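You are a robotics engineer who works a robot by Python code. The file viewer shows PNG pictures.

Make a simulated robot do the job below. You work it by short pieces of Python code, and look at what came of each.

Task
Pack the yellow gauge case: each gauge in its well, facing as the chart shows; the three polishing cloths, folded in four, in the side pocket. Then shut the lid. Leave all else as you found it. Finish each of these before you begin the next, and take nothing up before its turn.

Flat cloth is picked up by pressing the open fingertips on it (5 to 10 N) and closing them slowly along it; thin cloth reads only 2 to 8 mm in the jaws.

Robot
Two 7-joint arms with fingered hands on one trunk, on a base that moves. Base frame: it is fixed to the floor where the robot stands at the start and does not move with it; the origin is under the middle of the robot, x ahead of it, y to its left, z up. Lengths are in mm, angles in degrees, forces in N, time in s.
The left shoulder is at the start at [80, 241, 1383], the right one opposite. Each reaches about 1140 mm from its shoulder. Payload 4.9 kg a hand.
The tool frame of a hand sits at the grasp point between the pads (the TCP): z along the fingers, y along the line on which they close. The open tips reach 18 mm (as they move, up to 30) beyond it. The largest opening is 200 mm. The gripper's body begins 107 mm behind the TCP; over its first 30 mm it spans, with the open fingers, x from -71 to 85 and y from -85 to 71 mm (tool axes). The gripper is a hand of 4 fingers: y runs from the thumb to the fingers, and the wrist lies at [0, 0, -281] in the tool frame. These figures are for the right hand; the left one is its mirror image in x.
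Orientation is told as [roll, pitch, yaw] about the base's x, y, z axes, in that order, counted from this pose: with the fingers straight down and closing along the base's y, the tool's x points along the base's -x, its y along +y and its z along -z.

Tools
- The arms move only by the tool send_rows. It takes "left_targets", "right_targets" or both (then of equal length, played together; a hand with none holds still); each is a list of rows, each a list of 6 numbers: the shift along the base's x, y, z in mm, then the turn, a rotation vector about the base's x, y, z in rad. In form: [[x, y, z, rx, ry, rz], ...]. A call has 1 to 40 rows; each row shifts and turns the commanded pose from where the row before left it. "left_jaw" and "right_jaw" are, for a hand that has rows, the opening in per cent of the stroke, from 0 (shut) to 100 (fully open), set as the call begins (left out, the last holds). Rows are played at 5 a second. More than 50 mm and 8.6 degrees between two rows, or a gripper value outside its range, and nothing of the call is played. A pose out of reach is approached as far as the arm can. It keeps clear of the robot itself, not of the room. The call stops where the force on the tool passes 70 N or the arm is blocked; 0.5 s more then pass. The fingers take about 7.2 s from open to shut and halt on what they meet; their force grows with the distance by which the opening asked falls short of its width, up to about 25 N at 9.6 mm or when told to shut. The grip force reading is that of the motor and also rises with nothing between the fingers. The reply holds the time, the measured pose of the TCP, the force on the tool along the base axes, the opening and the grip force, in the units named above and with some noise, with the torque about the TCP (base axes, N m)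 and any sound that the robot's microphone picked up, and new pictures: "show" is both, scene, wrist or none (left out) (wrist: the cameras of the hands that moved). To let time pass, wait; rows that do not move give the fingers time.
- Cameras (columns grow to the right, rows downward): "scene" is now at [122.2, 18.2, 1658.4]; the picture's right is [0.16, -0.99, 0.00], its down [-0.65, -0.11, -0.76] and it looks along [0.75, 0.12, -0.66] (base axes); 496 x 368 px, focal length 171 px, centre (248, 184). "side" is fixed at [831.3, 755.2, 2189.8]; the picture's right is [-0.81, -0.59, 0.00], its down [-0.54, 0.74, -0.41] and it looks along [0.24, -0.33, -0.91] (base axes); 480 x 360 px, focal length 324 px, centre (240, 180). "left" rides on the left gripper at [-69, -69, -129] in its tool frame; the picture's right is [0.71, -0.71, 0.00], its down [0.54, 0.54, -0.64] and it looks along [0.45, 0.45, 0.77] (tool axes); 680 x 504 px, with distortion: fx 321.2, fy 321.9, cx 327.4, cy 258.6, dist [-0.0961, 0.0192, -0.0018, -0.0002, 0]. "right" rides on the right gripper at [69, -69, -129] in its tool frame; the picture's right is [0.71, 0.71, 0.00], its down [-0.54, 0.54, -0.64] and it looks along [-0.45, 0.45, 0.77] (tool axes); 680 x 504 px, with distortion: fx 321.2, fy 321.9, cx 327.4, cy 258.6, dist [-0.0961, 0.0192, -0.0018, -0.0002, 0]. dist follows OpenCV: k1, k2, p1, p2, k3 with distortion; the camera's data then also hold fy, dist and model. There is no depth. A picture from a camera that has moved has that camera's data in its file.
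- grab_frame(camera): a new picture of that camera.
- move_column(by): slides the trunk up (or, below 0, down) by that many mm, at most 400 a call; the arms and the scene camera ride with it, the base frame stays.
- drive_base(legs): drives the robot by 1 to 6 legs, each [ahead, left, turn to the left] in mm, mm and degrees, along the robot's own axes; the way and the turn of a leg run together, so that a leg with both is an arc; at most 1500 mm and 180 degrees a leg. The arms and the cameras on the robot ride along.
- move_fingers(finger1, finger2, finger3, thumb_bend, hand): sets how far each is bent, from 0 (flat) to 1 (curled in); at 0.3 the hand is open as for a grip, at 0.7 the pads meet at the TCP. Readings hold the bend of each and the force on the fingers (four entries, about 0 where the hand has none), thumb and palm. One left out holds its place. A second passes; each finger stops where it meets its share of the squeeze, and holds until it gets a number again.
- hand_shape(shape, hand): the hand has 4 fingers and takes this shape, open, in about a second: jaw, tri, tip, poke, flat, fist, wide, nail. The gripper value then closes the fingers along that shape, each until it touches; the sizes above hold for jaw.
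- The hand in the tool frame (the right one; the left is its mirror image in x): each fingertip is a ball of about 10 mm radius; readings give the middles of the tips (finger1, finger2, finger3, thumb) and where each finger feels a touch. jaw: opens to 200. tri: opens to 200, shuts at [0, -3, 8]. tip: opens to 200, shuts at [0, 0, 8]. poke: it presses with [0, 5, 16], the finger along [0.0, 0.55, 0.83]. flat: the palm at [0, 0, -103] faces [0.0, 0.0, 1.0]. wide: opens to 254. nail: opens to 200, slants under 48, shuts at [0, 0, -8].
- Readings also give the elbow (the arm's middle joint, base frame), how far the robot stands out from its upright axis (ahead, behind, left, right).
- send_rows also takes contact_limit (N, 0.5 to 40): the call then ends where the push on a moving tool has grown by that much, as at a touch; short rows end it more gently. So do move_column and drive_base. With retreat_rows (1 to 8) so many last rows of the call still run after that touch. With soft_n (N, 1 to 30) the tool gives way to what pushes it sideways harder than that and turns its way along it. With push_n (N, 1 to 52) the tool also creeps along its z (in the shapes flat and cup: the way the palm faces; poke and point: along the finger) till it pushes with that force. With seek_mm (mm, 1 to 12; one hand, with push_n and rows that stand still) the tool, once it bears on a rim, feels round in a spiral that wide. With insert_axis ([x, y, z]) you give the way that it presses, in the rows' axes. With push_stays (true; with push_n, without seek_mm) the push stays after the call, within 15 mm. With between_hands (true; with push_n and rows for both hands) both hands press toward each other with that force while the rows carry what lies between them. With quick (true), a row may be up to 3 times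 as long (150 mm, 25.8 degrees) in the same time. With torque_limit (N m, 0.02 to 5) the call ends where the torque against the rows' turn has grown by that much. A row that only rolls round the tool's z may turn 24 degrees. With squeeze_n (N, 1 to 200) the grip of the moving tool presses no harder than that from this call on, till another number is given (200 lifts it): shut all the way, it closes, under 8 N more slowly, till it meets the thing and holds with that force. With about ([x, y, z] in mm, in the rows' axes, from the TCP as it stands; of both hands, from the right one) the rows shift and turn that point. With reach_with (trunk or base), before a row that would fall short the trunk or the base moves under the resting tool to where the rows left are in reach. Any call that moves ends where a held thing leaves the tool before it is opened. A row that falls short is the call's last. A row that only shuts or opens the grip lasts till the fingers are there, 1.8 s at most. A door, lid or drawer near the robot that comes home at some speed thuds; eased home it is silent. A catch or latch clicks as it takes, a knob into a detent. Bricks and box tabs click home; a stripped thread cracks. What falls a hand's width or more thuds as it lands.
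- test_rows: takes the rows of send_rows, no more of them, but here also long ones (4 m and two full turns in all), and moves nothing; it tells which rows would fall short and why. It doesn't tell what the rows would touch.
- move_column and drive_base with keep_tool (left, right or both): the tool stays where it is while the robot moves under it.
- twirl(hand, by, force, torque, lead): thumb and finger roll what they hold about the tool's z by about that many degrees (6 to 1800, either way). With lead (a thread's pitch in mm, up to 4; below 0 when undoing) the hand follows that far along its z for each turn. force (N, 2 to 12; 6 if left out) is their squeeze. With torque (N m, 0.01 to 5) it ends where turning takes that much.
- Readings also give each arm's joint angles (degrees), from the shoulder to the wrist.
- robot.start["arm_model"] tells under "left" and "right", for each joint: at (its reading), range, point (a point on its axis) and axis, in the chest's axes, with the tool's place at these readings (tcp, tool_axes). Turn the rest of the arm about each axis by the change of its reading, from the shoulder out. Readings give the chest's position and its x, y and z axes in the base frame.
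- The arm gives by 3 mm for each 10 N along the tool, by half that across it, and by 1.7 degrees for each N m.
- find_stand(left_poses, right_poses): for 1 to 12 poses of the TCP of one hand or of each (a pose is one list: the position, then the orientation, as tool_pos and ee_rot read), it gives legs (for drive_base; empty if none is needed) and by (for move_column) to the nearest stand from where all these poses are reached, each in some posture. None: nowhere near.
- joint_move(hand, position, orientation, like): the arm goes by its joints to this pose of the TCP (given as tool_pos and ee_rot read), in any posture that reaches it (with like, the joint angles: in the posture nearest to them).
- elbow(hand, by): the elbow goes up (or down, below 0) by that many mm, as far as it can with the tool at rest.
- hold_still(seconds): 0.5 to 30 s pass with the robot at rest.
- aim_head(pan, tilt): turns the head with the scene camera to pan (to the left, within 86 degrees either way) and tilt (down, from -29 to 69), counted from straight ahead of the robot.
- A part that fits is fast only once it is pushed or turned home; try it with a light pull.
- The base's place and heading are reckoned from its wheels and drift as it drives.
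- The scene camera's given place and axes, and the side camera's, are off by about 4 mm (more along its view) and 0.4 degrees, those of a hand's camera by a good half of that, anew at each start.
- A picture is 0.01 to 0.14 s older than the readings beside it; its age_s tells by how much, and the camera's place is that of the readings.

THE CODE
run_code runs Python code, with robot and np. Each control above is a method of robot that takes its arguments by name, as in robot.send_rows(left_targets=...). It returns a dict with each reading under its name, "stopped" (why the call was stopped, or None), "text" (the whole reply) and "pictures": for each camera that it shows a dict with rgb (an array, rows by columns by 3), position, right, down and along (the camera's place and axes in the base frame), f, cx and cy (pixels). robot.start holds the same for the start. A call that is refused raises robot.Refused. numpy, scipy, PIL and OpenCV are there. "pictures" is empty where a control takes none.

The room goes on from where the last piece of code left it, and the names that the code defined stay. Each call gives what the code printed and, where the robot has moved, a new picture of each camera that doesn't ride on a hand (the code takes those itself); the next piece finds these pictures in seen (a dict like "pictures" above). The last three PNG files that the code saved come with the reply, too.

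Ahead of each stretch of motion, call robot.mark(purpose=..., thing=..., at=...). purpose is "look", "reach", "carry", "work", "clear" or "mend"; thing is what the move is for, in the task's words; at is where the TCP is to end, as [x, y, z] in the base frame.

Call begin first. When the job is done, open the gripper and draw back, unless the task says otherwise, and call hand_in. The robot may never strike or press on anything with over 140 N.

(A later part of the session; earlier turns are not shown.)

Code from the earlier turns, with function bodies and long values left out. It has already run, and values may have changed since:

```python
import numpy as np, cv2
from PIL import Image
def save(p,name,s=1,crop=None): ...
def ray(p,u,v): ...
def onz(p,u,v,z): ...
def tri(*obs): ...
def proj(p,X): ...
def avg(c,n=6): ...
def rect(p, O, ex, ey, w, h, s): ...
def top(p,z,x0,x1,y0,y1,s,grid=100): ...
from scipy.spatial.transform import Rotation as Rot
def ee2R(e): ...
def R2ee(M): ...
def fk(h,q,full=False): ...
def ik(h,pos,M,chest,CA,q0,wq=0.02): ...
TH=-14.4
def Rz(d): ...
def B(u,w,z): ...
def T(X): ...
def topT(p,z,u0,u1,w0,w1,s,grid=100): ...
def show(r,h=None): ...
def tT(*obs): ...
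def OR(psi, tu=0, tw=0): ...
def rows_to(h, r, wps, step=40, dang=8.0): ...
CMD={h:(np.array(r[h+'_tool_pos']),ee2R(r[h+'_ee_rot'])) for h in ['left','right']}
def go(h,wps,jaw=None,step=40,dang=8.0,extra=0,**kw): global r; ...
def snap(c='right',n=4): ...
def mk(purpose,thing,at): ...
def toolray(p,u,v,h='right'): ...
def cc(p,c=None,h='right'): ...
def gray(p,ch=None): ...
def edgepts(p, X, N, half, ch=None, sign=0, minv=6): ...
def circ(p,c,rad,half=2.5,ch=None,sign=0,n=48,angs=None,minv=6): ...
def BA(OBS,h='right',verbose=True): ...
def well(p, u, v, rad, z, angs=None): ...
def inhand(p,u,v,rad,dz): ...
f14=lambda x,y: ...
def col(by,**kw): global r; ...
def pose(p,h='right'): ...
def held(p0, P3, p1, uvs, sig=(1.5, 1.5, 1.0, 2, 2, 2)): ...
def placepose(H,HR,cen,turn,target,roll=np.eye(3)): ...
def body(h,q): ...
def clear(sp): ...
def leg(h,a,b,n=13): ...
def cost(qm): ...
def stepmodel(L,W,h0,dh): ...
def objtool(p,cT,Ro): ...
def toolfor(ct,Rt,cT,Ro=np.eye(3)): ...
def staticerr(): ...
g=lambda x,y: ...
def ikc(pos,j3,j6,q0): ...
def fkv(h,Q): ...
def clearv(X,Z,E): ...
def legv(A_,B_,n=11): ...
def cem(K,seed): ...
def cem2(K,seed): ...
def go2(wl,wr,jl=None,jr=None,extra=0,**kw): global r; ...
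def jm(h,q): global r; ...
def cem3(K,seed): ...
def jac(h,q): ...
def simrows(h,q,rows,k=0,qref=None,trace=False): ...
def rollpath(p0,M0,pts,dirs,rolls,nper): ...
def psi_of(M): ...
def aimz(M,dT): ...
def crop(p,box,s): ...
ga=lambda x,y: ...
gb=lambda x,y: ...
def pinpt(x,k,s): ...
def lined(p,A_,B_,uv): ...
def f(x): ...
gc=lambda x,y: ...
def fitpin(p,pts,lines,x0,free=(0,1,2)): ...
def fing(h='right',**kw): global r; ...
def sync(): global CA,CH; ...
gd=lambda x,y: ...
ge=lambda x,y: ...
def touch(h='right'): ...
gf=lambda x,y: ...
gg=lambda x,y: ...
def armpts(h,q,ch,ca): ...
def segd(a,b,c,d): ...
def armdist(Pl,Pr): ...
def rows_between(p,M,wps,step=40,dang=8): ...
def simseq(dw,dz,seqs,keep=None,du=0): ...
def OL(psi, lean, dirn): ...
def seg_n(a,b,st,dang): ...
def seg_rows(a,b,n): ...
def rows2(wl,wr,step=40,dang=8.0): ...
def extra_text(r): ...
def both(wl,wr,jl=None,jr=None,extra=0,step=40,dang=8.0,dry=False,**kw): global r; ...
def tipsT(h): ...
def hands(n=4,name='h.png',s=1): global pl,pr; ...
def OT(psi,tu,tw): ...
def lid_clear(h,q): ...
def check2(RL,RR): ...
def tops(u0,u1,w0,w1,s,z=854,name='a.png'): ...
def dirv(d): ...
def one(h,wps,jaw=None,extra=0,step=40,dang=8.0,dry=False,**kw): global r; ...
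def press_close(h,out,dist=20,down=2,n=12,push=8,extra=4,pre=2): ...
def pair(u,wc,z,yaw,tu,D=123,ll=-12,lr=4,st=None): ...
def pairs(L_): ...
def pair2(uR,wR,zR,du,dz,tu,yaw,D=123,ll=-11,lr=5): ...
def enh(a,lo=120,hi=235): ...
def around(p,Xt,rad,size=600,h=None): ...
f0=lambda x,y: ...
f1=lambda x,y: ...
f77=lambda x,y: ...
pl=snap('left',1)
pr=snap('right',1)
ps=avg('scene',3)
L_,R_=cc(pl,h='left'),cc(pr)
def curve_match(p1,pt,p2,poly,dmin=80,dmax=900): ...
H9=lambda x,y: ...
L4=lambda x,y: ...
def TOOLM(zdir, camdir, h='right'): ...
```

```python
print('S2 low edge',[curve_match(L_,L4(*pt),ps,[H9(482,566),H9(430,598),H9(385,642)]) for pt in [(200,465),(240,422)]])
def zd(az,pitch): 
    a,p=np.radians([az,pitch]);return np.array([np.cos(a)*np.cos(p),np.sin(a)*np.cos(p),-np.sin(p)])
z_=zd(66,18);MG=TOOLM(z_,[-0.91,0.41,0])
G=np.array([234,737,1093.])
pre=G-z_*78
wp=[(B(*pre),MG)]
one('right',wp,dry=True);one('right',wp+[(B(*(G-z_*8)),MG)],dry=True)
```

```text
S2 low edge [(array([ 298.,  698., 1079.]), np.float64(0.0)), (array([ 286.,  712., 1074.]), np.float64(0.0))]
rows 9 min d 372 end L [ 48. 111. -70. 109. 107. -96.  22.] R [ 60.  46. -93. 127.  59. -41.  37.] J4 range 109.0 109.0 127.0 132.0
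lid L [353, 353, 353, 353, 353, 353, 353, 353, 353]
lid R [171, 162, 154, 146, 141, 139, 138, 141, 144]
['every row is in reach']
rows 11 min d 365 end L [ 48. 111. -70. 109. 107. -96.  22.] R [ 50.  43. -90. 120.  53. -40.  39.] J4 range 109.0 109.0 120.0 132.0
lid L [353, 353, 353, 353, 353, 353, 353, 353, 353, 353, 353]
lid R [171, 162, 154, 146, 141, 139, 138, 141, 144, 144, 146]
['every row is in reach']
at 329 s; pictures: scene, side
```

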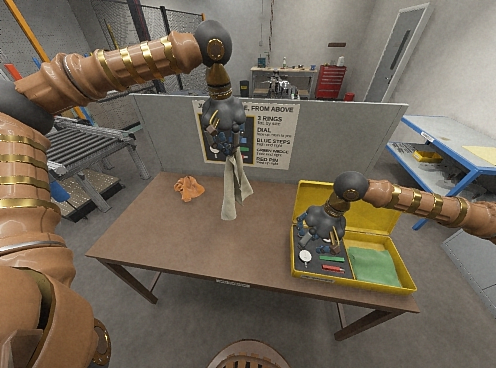

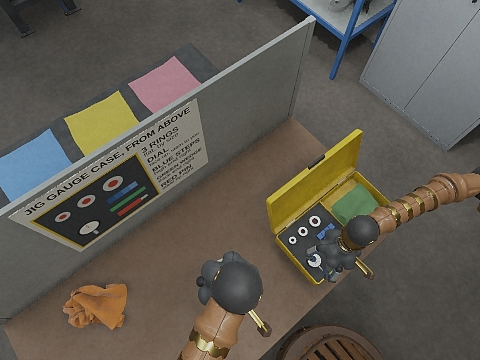

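```python
mk('reach','cream polishing cloth',B(*(G-z_*8)))
one('right',wp,jaw=23,step=30,extra=1)
pl=snap('left',2);pr=snap('right',2)
Image.fromarray(np.hstack([pl['rgb'],pr['rgb']])).save('h.png')
```

```text
t 331.6 stopped None
right T [ 202.6  667.6 1117.2] rot [65.5, 42.2, -55.6] F [-0.5, -5.2, -3.6] open 46.2 grip 0.1 q [60.6, 45.0, -93.2, 127.1, 59.8, -41.6, 35.5]
   ff [0.0, 0.1, 0.0, 0.1, 0.0, 0.1] tips [[32.2, 0.4, 8.4], [-0.4, 32.3, 7.7], [-31.5, 0.5, 8.3], [-0.4, -33.4, 8.3]] []
at 332 s; pictures: scene, side, h.png
```

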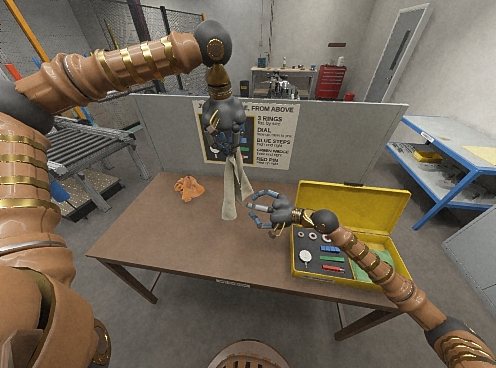

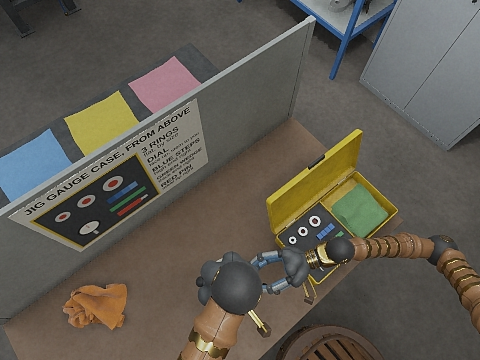

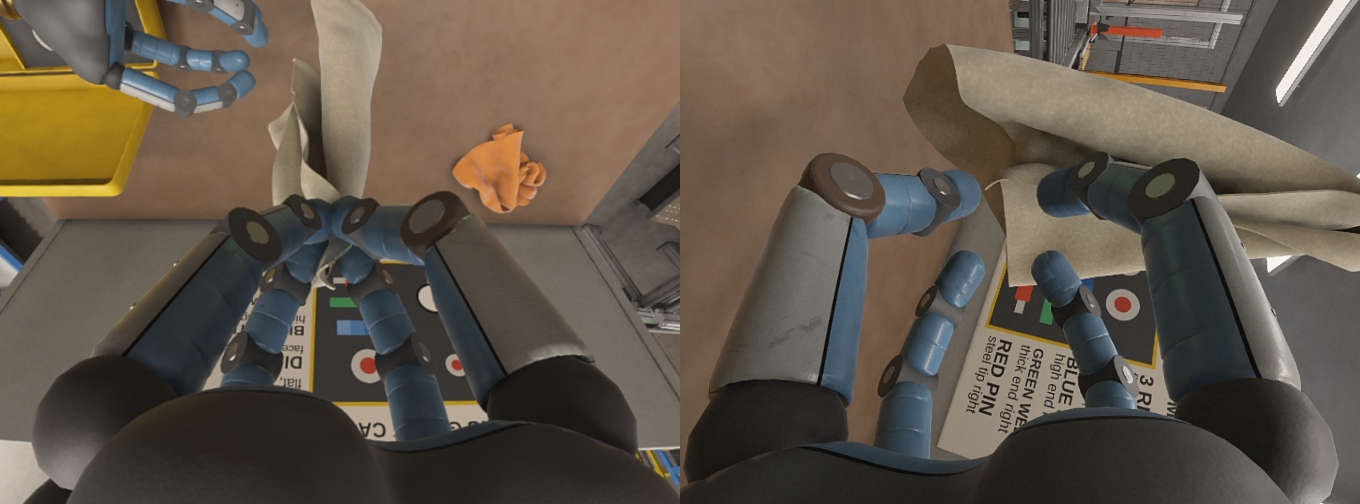

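```python
L_,R_=cc(pl,h='left'),cc(pr)
Image.fromarray(np.hstack([crop(pl,(250,30,370,210),5),crop(pr,(270,130,440,310),5)])).save('a.png')
print(tT((L_,294.5,58),(R_,305,190)),tT((L_,269,125),(R_,330,286)))
```

```text
(array([ 228.9,  720.7, 1081.5]), [2.4, 2.4]) (array([ 300.4,  684.5, 1100.6]), [2.8, 2.8])
at 332 s; pictures: a.png
```

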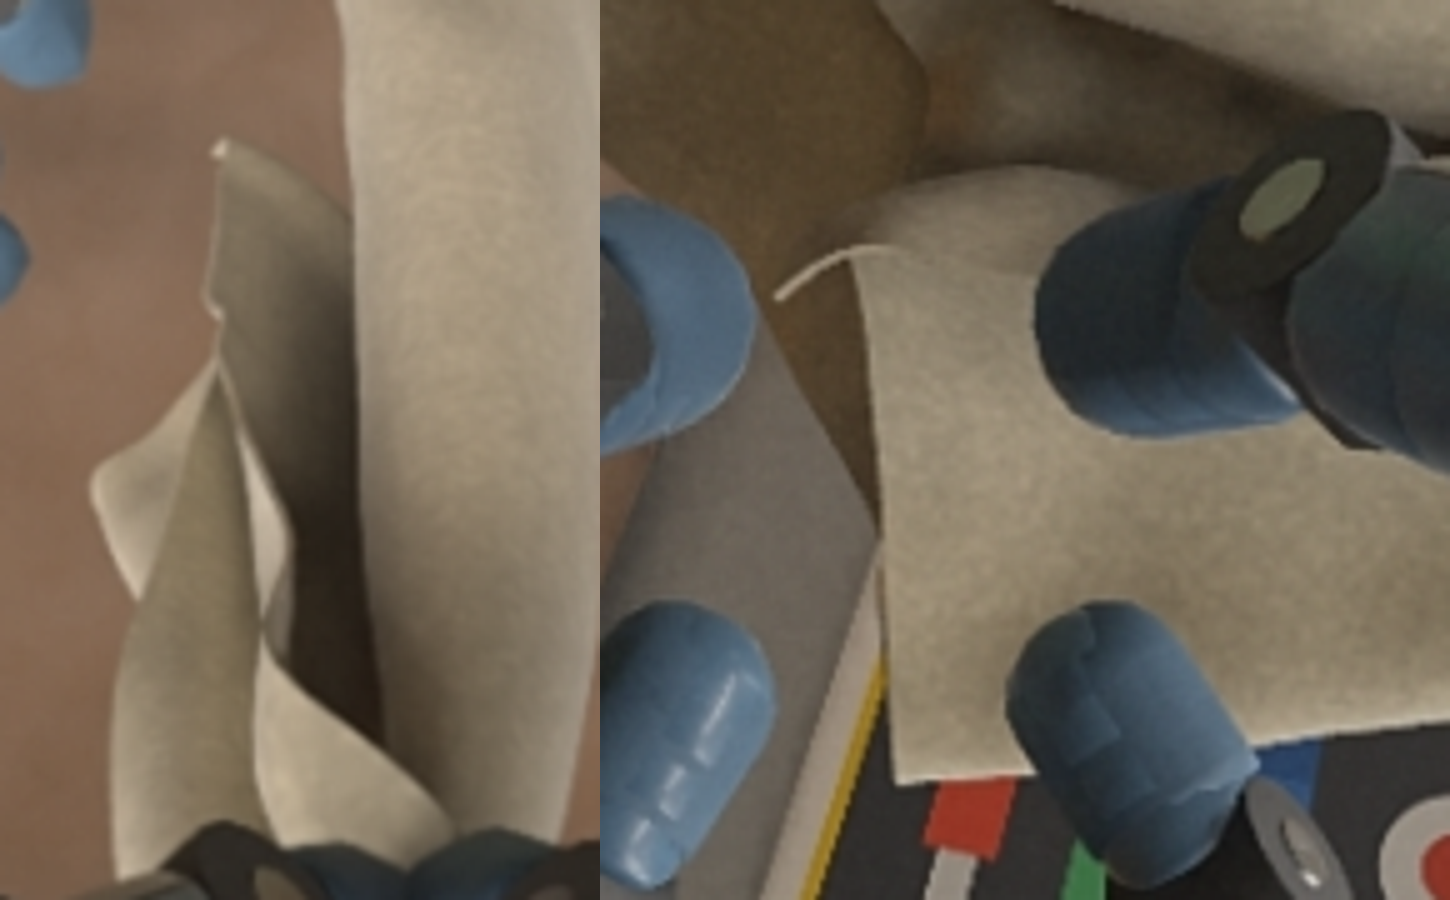

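```python
G=np.array([233,737,1096.])
one('right',[(B(*(G-z_*8)),MG)],step=19)
pl=snap('left',2);pr=snap('right',2)
Image.fromarray(np.hstack([crop(pl,(220,0,380,180),5),crop(pr,(250,130,420,310),5)])).save('a.png')
```

```text
t 333.7 stopped None
right T [ 228.6  728.4 1097.9] rot [65.5, 42.2, -55.7] F [-0.5, -4.3, -4.1] open 46.2 grip 0.0 q [49.8, 42.7, -89.3, 120.3, 53.7, -40.2, 38.3]
   ff [0.0, 0.1, 0.1, 0.0, 0.1, 0.1] tips [[32.2, 0.4, 8.4], [-0.4, 32.3, 7.7], [-33.6, 0.3, 8.3], [-0.4, -33.4, 8.3]] []
at 334 s; pictures: scene, side, a.png
```

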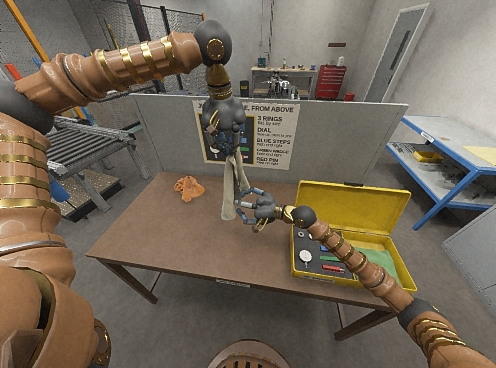

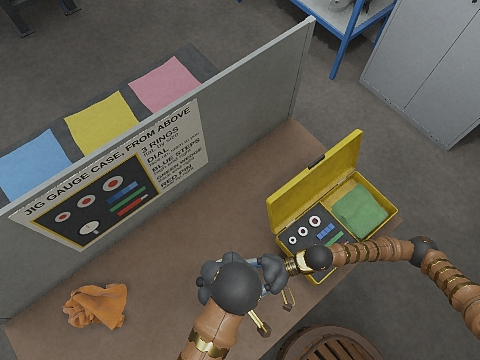

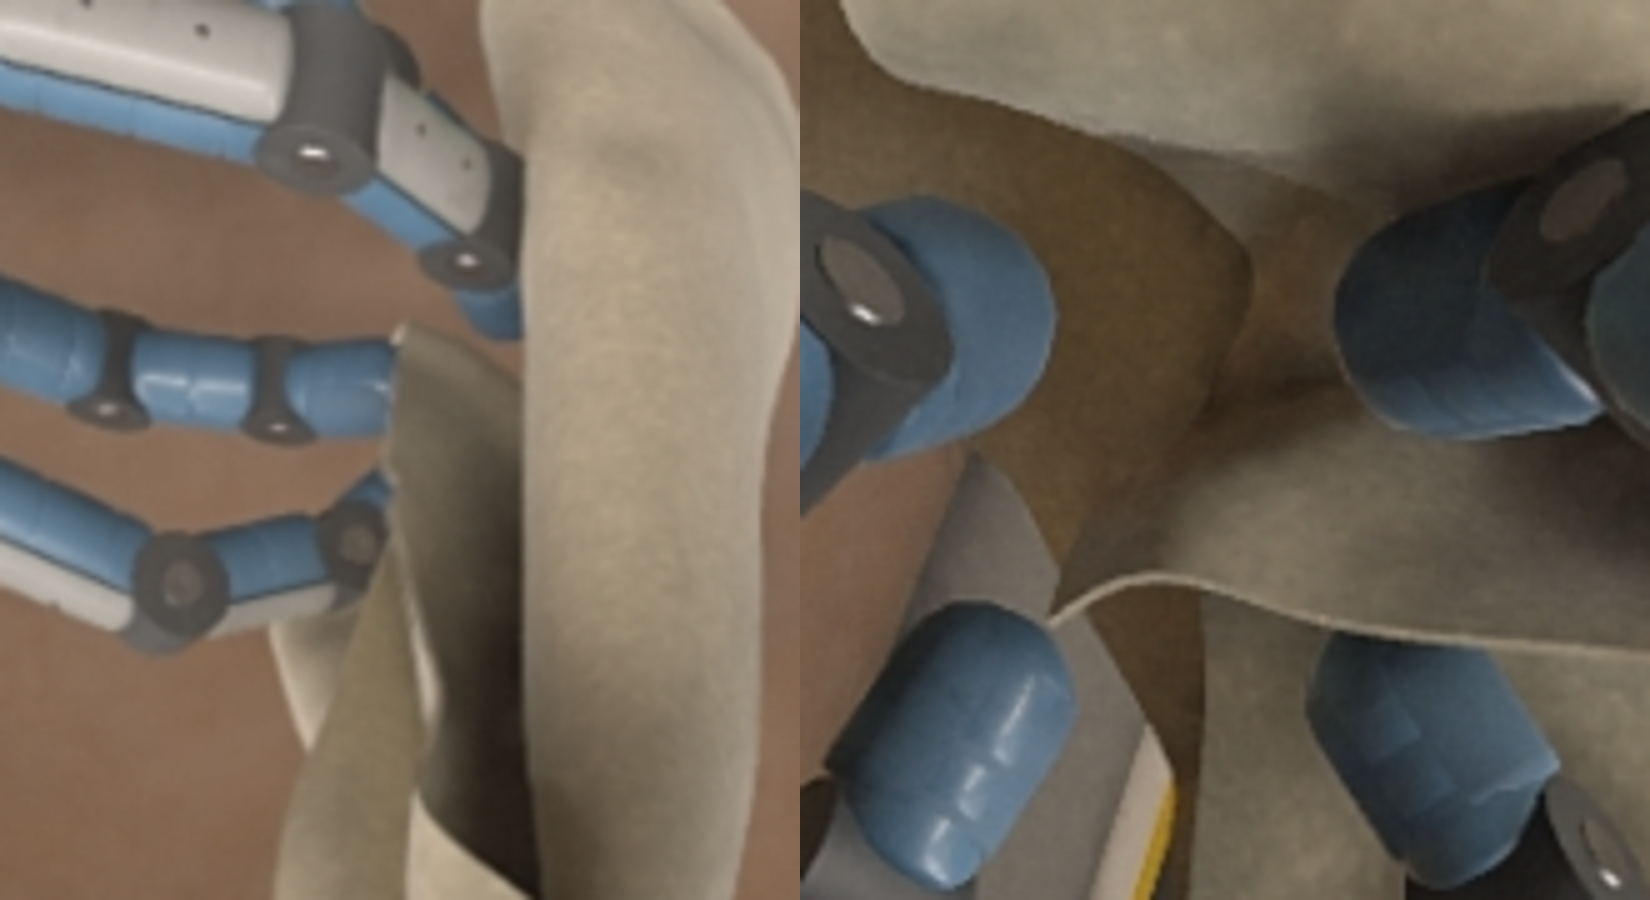

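```python
mk('work','cream polishing cloth',CMD['right'][0])
one('right',[(CMD['right'][0]+Rz(TH)@z_*2,MG)],jaw=0,extra=7)
pl=snap('left',2);pr=snap('right',2)
Image.fromarray(np.hstack([crop(pl,(220,0,380,180),5),crop(pr,(250,130,420,310),5)])).save('a.png')
```

```text
t 336.2 stopped None
right T [ 229.7  729.9 1098.1] rot [65.5, 42.2, -55.6] F [0.6, -4.5, -3.8] open 0.0 grip 17.3 q [49.4, 42.7, -89.1, 120.1, 53.7, -40.2, 38.3]
   ff [0.0, 0.0, 0.0, 0.0, 0.1, 0.0] tips [[13.4, -2.0, 11.9], [-2.4, 13.8, 14.1], [-11.0, 0.9, 13.0], [-0.1, -12.7, 10.7]] []
at 338 s; pictures: scene, side, a.png
```

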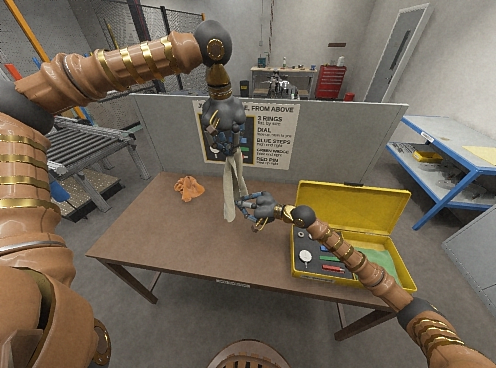

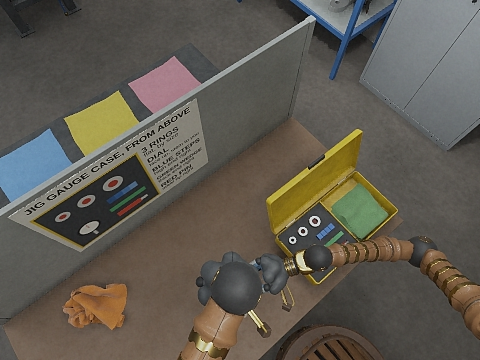

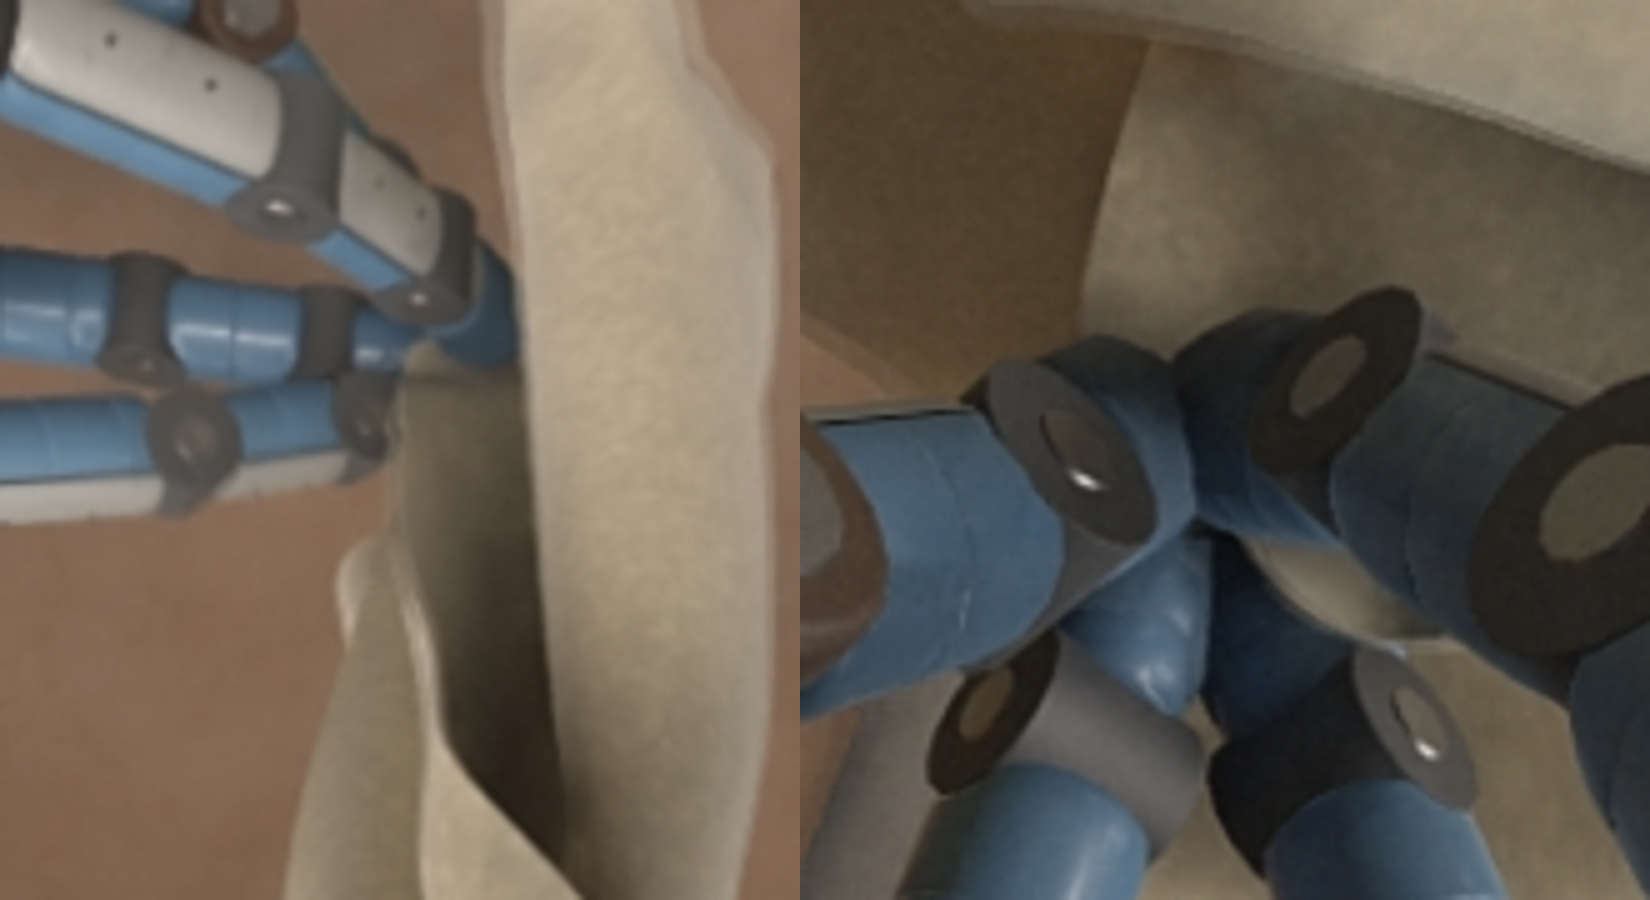

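```python
from scipy.spatial.transform import Slerp
def slerpM(A_,B_,t): return Slerp([0,1],Rot.from_matrix([A_,B_]))([t]).as_matrix()[0]
def tip(h): return T(CMD[h][0]+CMD[h][1][:,2]*9)
def swing(tl1,tr1,Ml1,Mr1,n=4,dmid=0,Dmid=None):
    tl0,tr0=tip('left'),tip('right');m0,m1=(tl0+tr0)/2,(np.array(tl1)+tr1)/2
    d0,d1=tl0-tr0,np.array(tl1,float)-tr1;D0,D1=np.linalg.norm(d0),np.linalg.norm(d1)
    ax=np.cross(d0,d1);ang=np.arctan2(np.linalg.norm(ax),d0@d1);ax=ax/max(np.linalg.norm(ax),1e-9)
    wl=[];wr=[]
    for t in np.linspace(0,1,n+1)[1:]:
        d=Rot.from_rotvec(ax*ang*t).apply(d0/D0)*(D0+(D1-D0)*t-dmid*np.sin(np.pi*t));m=m0+(m1-m0)*t
        Ml,Mr=slerpM(CMD['left'][1],Ml1,t),slerpM(CMD['right'][1],Mr1,t)
        wl.append((B(*(m+d/2))-Ml[:,2]*9,Ml));wr.append((B(*(m-d/2))-Mr[:,2]*9,Mr))
    return wl,wr
print(tip('left'),tip('right'),np.linalg.norm(tip('left')-tip('right')))
ML=OR(-135,15,-22);MR=OR(-45,15,8)
wl,wr=swing([400,905,1262],[400,640,1262],ML,MR,dmid=15)
both(wl,wr,step=25,dry=True)
mk('work','cream polishing cloth',wr[-1][0])
both(wl[:2],wr[:2],step=25)
pl=snap('left',1);pr=snap('right',1)
Image.fromarray(np.hstack([pl['rgb'],pr['rgb']])).save('h.png')
```

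```text
[ 221.5628336   760.         1361.13673022] [ 234.1604886   739.60650008 1095.07294902] 267.1414071614758
rows 12 min d 323 end L [ 55.  90. -72.  86. 100. -83. -12.] R [ 19.  97. -78.  81.  85. -88.  17.] J4 range 86.0 108.0 81.0 120.0
lid L [359, 366, 375, 380, 385, 392, 396, 400, 406, 407, 409, 413]
lid R [133, 121, 110, 104, 100, 98, 100, 104, 111, 125, 141, 158]
['every row is in reach']
t 342.0 stopped None
left T [ 309.   856.4 1339.5] rot [17.0, 1.0, -149.1] F [-1.3, 0.4, -1.0] open 1.6 grip 24.9 q [55.4, 100.1, -69.7, 100.5, 101.7, -90.6, 4.1]
right T [ 314.4  662.3 1166.4] rot [38.8, 19.3, -63.4] F [0.5, -2.9, -2.6] open 0.0 grip 25.5 q [36.5, 73.4, -77.6, 109.3, 73.4, -64.2, 35.1]
   left ff [0.1, 0.0, 0.1, 0.0, 0.1, 0.1] tips [[-6.6, 0.1, 7.9], [-1.4, 11.7, 8.7], [13.4, -0.5, 8.8], [-0.6, -10.6, 7.9]]
   right ff [0.0, 0.0, 0.0, 0.1, 0.0, 0.1] tips [[10.8, -2.1, 9.8], [-1.3, 12.6, 14.6], [-8.7, 1.3, 11.7], [-0.8, -9.6, 9.2]]
at 343 s; pictures: scene, side, h.png
```

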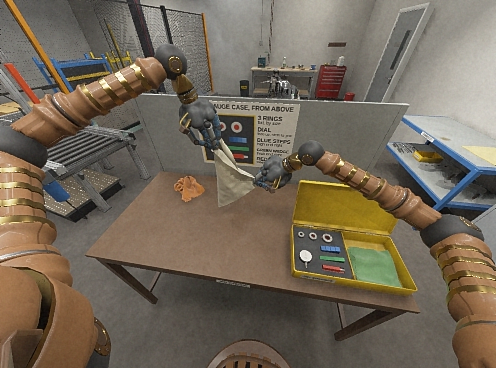

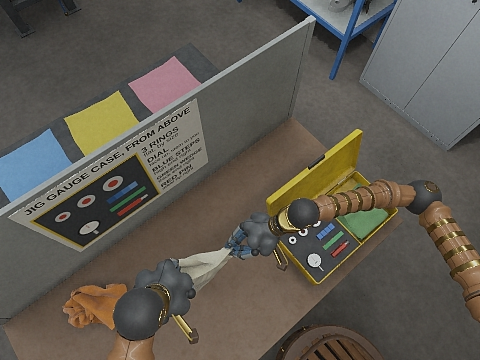

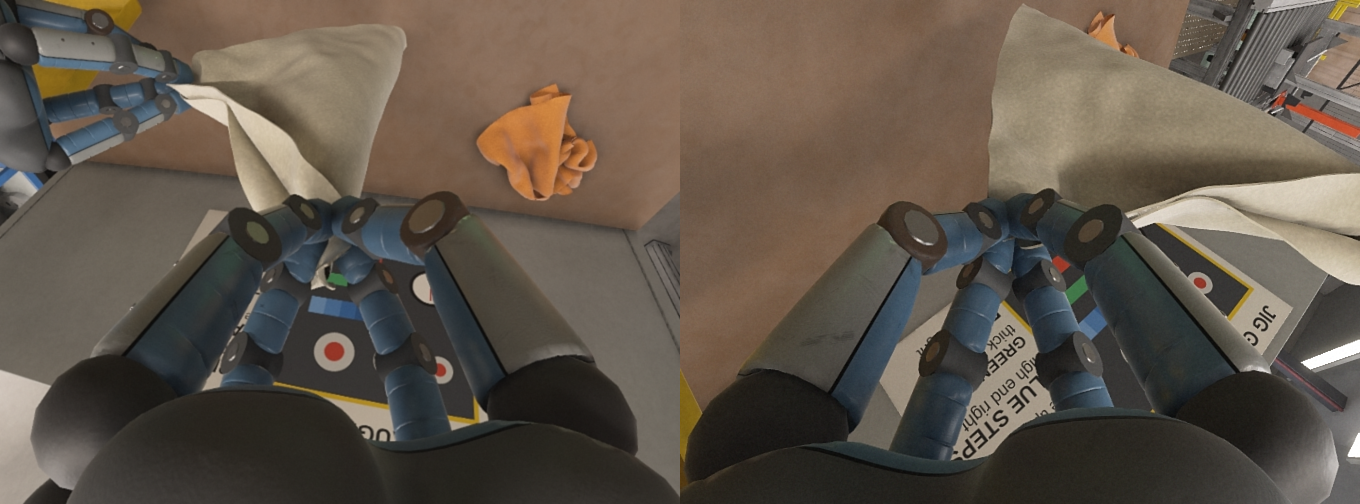

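```python
both(wl[2:],wr[2:],step=25,extra=3)
pl=snap('left',1);pr=snap('right',1)
Image.fromarray(np.hstack([pl['rgb'],pr['rgb']])).save('h.png')
ps=avg('scene',3);pd=avg('side',3)
Image.fromarray(np.hstack([crop(ps,(170,110,300,240),6),crop(pd,(90,170,246,326),5)])).save('a.png')
```

```text
t 346.3 stopped None
left T [ 399.   909.8 1270.6] rot [26.6, -4.8, -150.4] F [0.7, -1.0, 0.4] open 1.8 grip 25.1 q [55.0, 90.4, -72.2, 86.7, 99.8, -82.7, -12.1]
right T [ 396.   637.8 1270.2] rot [16.3, -4.9, -60.4] F [1.7, 1.4, -2.0] open 0.0 grip 25.4 q [19.0, 97.4, -78.4, 82.0, 85.6, -88.4, 18.5]
   left ff [0.0, 0.1, 0.0, 0.0, 0.1, 0.0] tips [[-7.5, 0.1, 9.2], [-1.4, 11.7, 8.7], [13.4, -0.5, 8.8], [-0.6, -10.6, 7.9]]
   right ff [0.0, 0.1, 0.0, 0.0, 0.1, 0.0] tips [[10.8, -2.1, 9.8], [-1.3, 12.6, 14.6], [-8.7, 1.3, 11.7], [-0.8, -9.6, 9.2]]
at 347 s; pictures: scene, side, h.png, a.png
```

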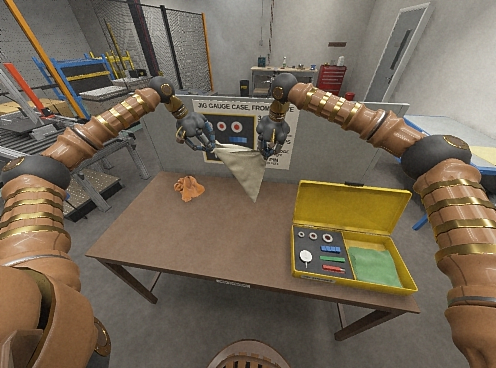

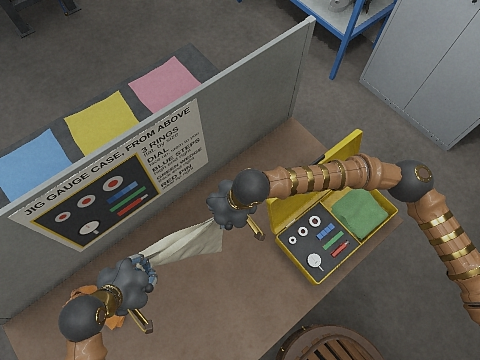

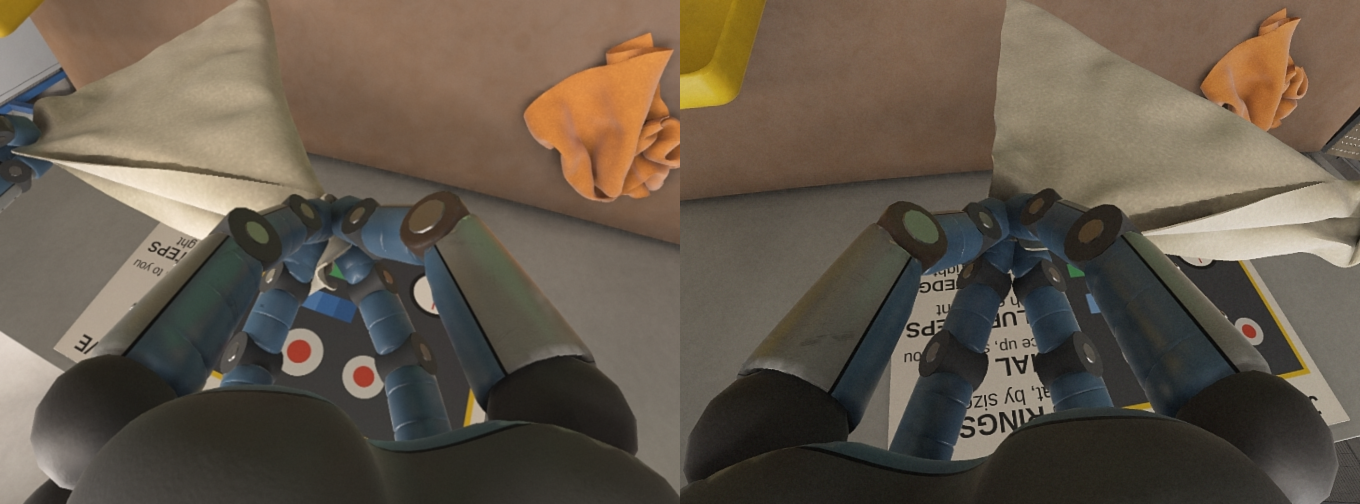

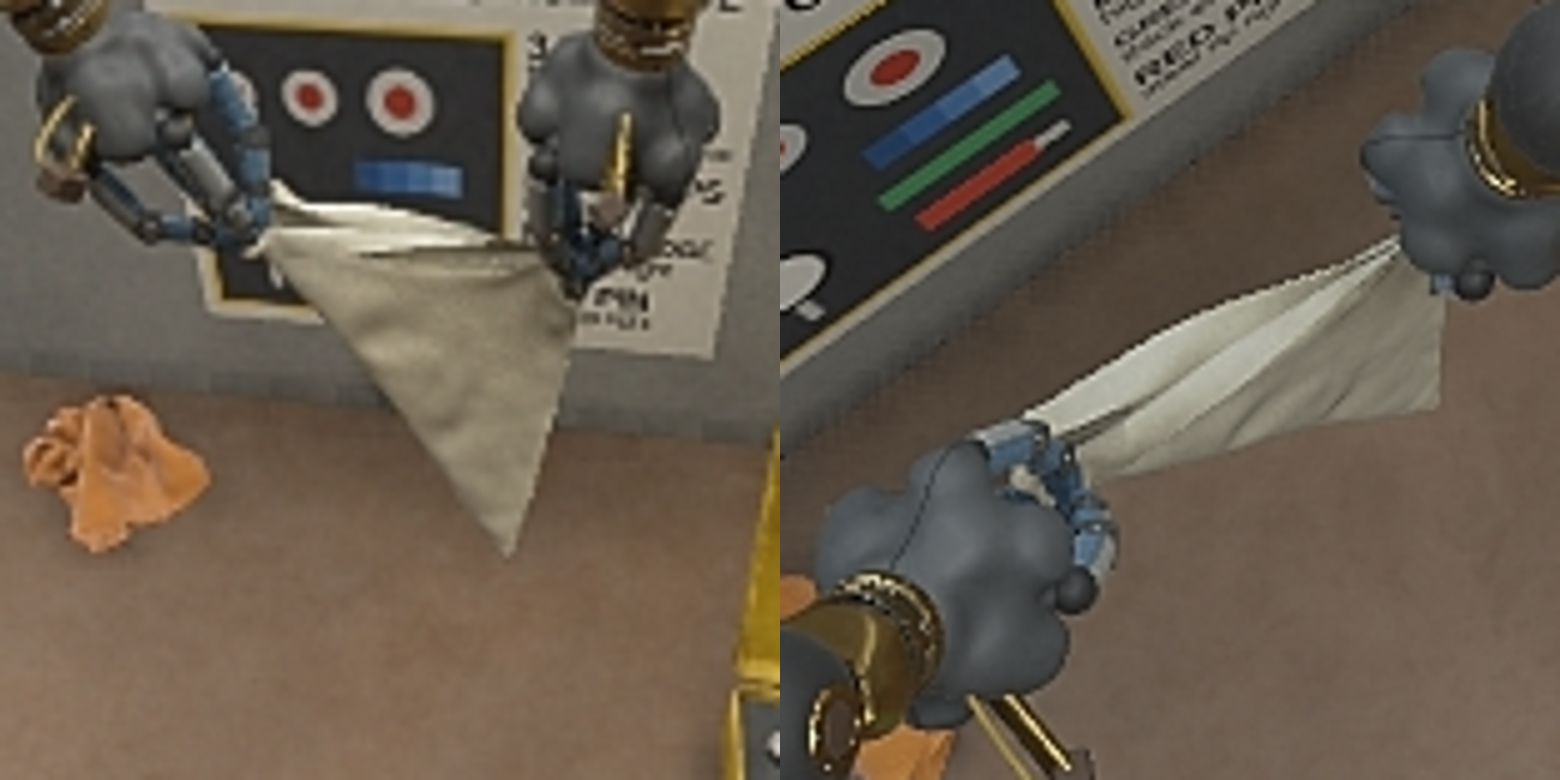

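```python
wl,wr=swing([222,760,1361],[231,733,1097],OR(-135,10,0),MG,dmid=15)
mk('mend','cream polishing cloth',wr[-1][0])
both(wl,wr,step=30)
p,M=CMD['right']
one('right',[(p-Rz(TH)@z_*6,M,1.5),(p-Rz(TH)@z_*50+B(-5,0,-8)-B(0,0,0),M,15)],jaw=20,extra=2)
robot.grab_frame(camera='left');robot.grab_frame(camera='left')
pl=snap('left',1);pr=snap('right',1)
Image.fromarray(np.hstack([pl['rgb'],pr['rgb']])).save('h.png')
```

```text
t 349.9 stopped None
left T [ 220.8  761.2 1370.9] rot [7.3, 7.1, -148.9] F [0.0, 0.8, -0.8] open 1.8 grip 25.1 q [47.7, 110.4, -69.9, 109.5, 106.7, -96.8, 21.8]
right T [ 226.   722.8 1099.4] rot [65.3, 42.3, -55.8] F [0.5, -5.0, -2.7] open 0.0 grip 24.5 q [50.6, 42.7, -89.6, 120.9, 54.2, -40.6, 38.1]
   left ff [0.1, 0.0, 0.1, 0.0, 0.1, 0.1] tips [[-7.2, -0.3, 9.1], [-1.4, 11.7, 8.7], [13.4, -0.5, 8.8], [-0.6, -10.6, 7.9]]
   right ff [0.0, 0.0, 0.0, 0.0, 0.0, 0.0] tips [[10.8, -2.1, 9.8], [-0.8, 11.7, 14.1], [-8.7, 1.3, 11.7], [-0.8, -9.6, 9.2]]
t 352.1 stopped None
right T [ 201.6  679.7 1106.8] rot [65.3, 42.4, -55.9] F [0.3, -3.4, -4.4] open 41.3 grip 0.0 q [59.7, 43.9, -94.0, 126.4, 57.6, -41.1, 36.2]
   ff [0.0, 0.0, 0.1, 0.0, 0.1, 0.0] tips [[29.7, -0.2, 8.4], [0.4, 30.5, 8.4], [-29.8, 0.3, 8.1], [-0.1, -30.8, 7.5]] []
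at 354 s; pictures: scene, side, h.png
```

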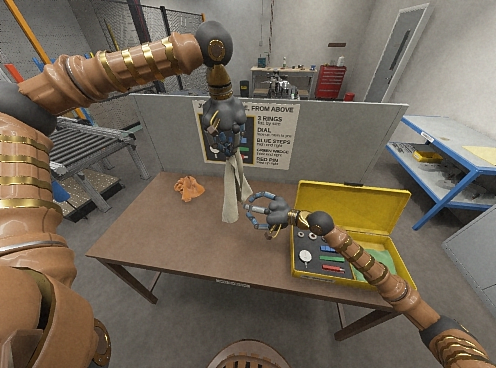

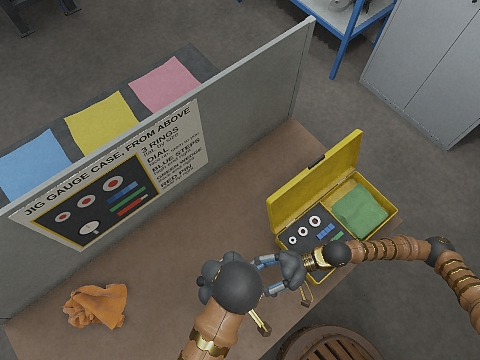

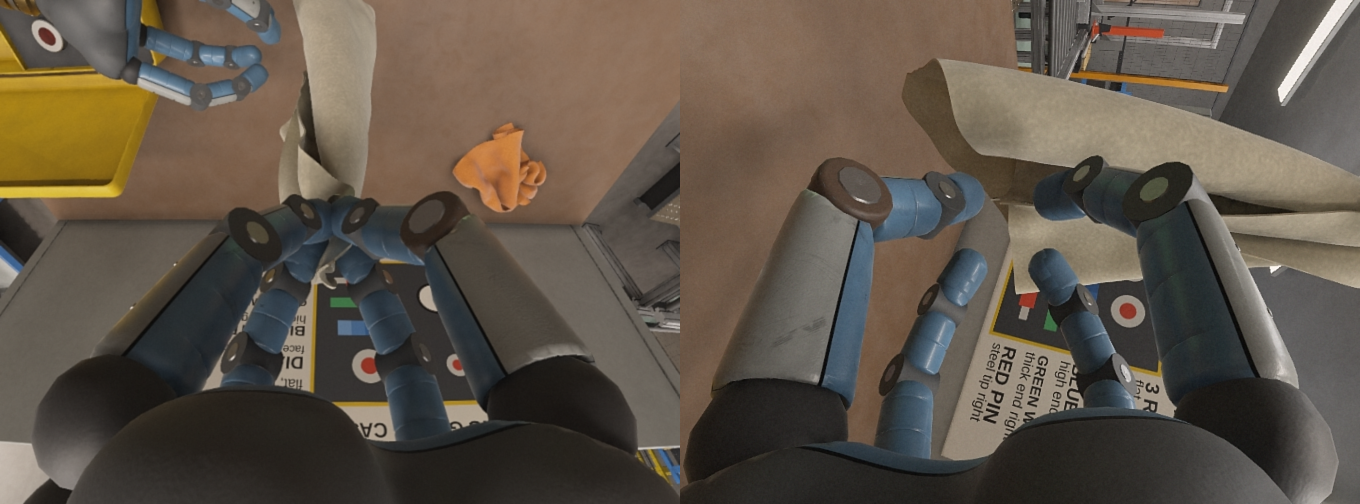

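```python
for _ in range(3):robot.grab_frame(camera='left')
pl=snap('left',3);pr=snap('right',3);ps=avg('scene',4)
L_,R_=cc(pl,h='left'),cc(pr)
Image.fromarray(np.hstack([crop(pl,(250,30,370,210),5),crop(pr,(270,130,440,310),5)])).save('a.png')
Image.fromarray(np.hstack([crop(ps,(200,130,280,240),9)])).save('b.png')
Image.fromarray(enh(crop(pr,(290,140,680,310),4),60,200)).save('c.png')
```

```text
at 357 s; pictures: a.png, b.png, c.png
```

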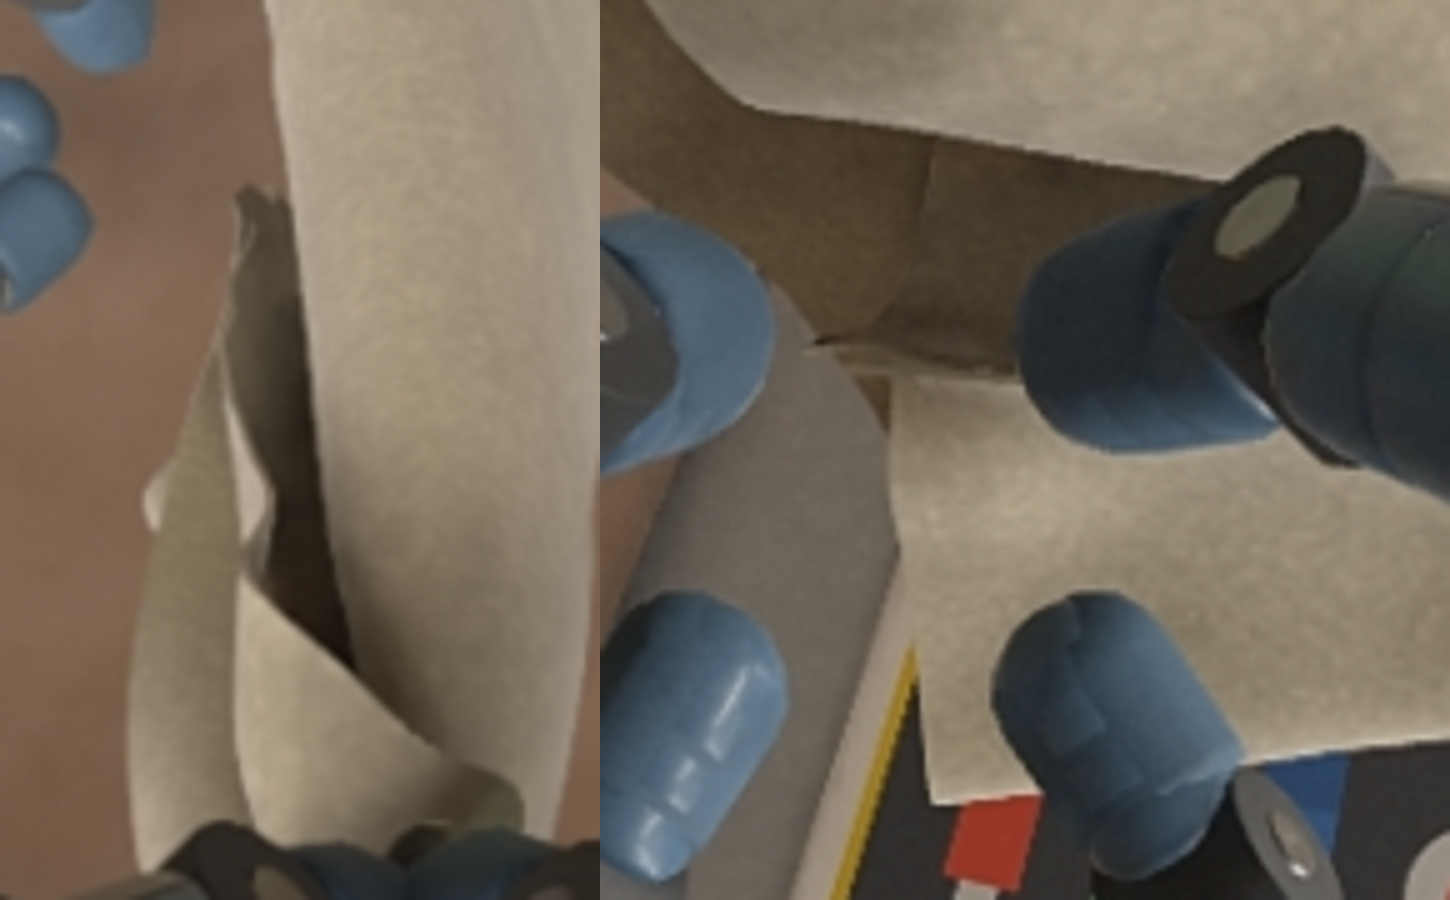

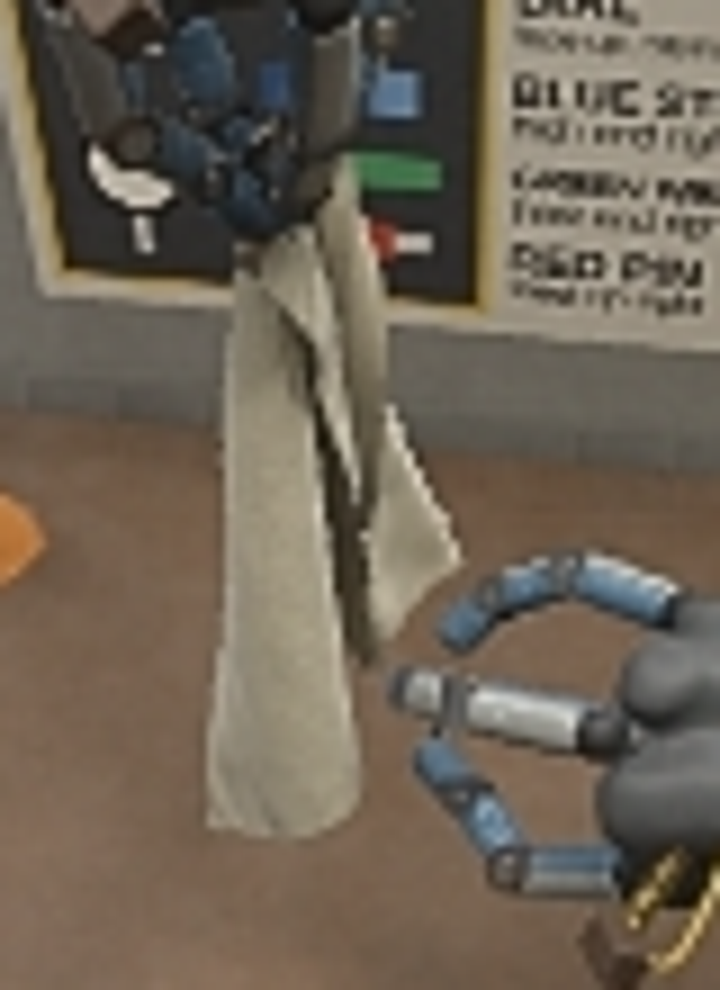

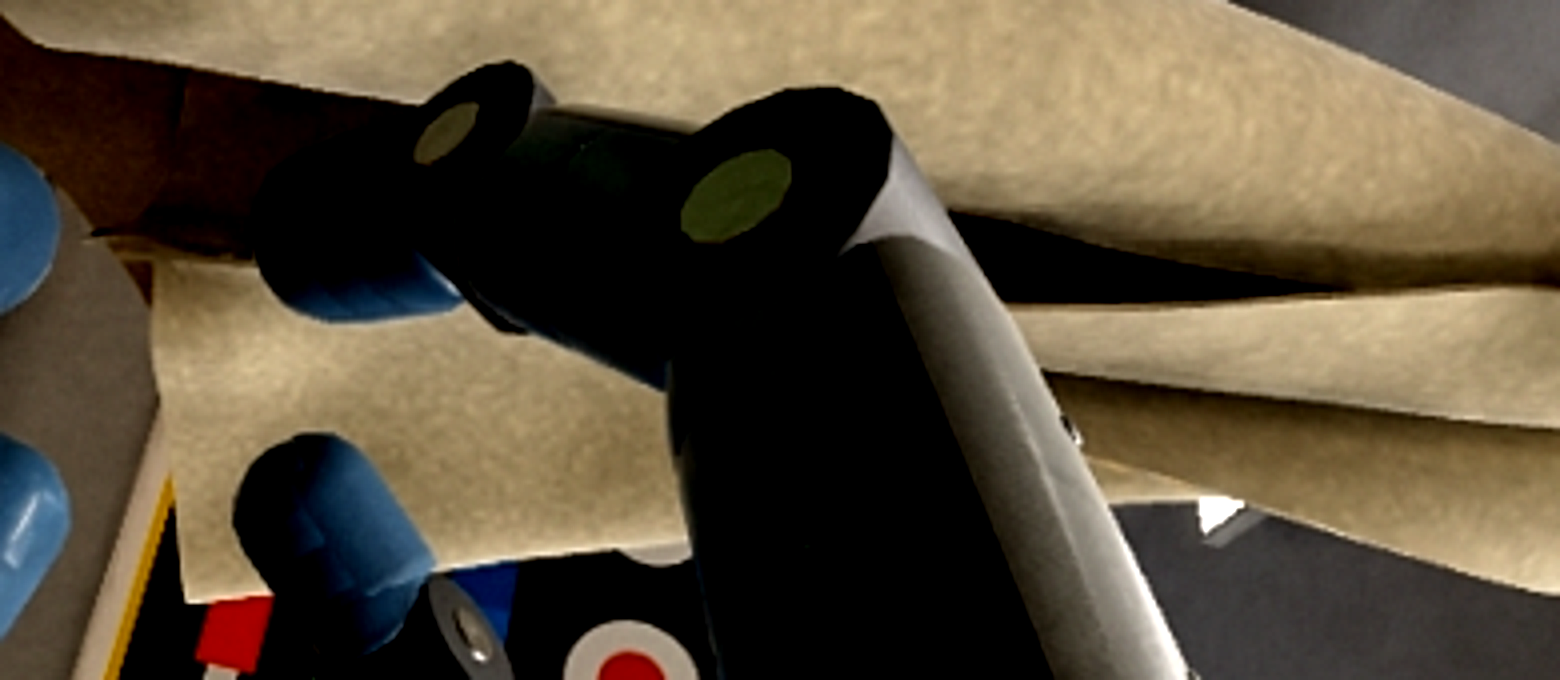

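```python
print('S2',tT((L_,278.6,130),(R_,336.4,290.6)),tT((ps,200+463/9,130+563/9),(R_,336.4,290.6)))
print([curve_match(R_,pt,ps,[H9(463,563),H9(420,600),H9(385,642)]) for pt in [(333,260),(329,235),(328,215)]])
ML=Rz(-58)@OR(-135,10,0)
wp=[(B(222,830,1370),Rz(-20)@OR(-135,10,0)),(B(226,850,1370),ML)]
one('left',wp,step=18,dang=5,dry=True)
one('left',wp,step=18,dang=5,extra=4)
for _ in range(6):robot.grab_frame(camera='left')
pl=snap('left',1);pr=snap('right',1);ps=avg('scene',3)
Image.fromarray(np.hstack([pl['rgb'],pr['rgb']])).save('h.png')
Image.fromarray(np.hstack([crop(ps,(180,130,280,240),9)])).save('b.png')
```

```text
S2 (array([ 309.3,  695.7, 1094.8]), [1.5, 1.5]) (array([ 297.7,  691.8, 1097.3]), [1.6, 1.6])
[(array([ 279.,  707., 1092.]), np.float64(0.0)), (array([ 261.,  718., 1088.]), np.float64(0.0)), (array([ 245.,  724., 1088.]), np.float64(0.0))]
rows 12 min d 382 end L [  55.   98.  -62.  105.  107. -104.  -47.] R [ 60.  44. -94. 126.  58. -41.  36.] J4 range 105.0 110.0 126.0 126.0
lid L [364, 376, 390, 403, 405, 407, 409, 412, 414, 416, 418, 420]
lid R [147, 147, 147, 147, 147, 147, 147, 147, 147, 147, 147, 147]
['every row is in reach']
t 360.3 stopped None
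left T [ 227.2  851.9 1370.3] rot [7.4, 7.2, 153.2] F [0.4, -0.1, -0.2] open 1.6 grip 25.1 q [57.1, 102.3, -65.3, 105.6, 110.0, -99.3, -48.0]
   ff [0.1, 0.1, 0.0, 0.0, 0.0, 0.0] tips [[-7.2, -0.3, 9.1], [-1.4, 11.7, 8.7], [13.4, -0.5, 8.8], [-0.6, -10.6, 7.9]] []
at 364 s; pictures: scene, side, h.png, b.png
```

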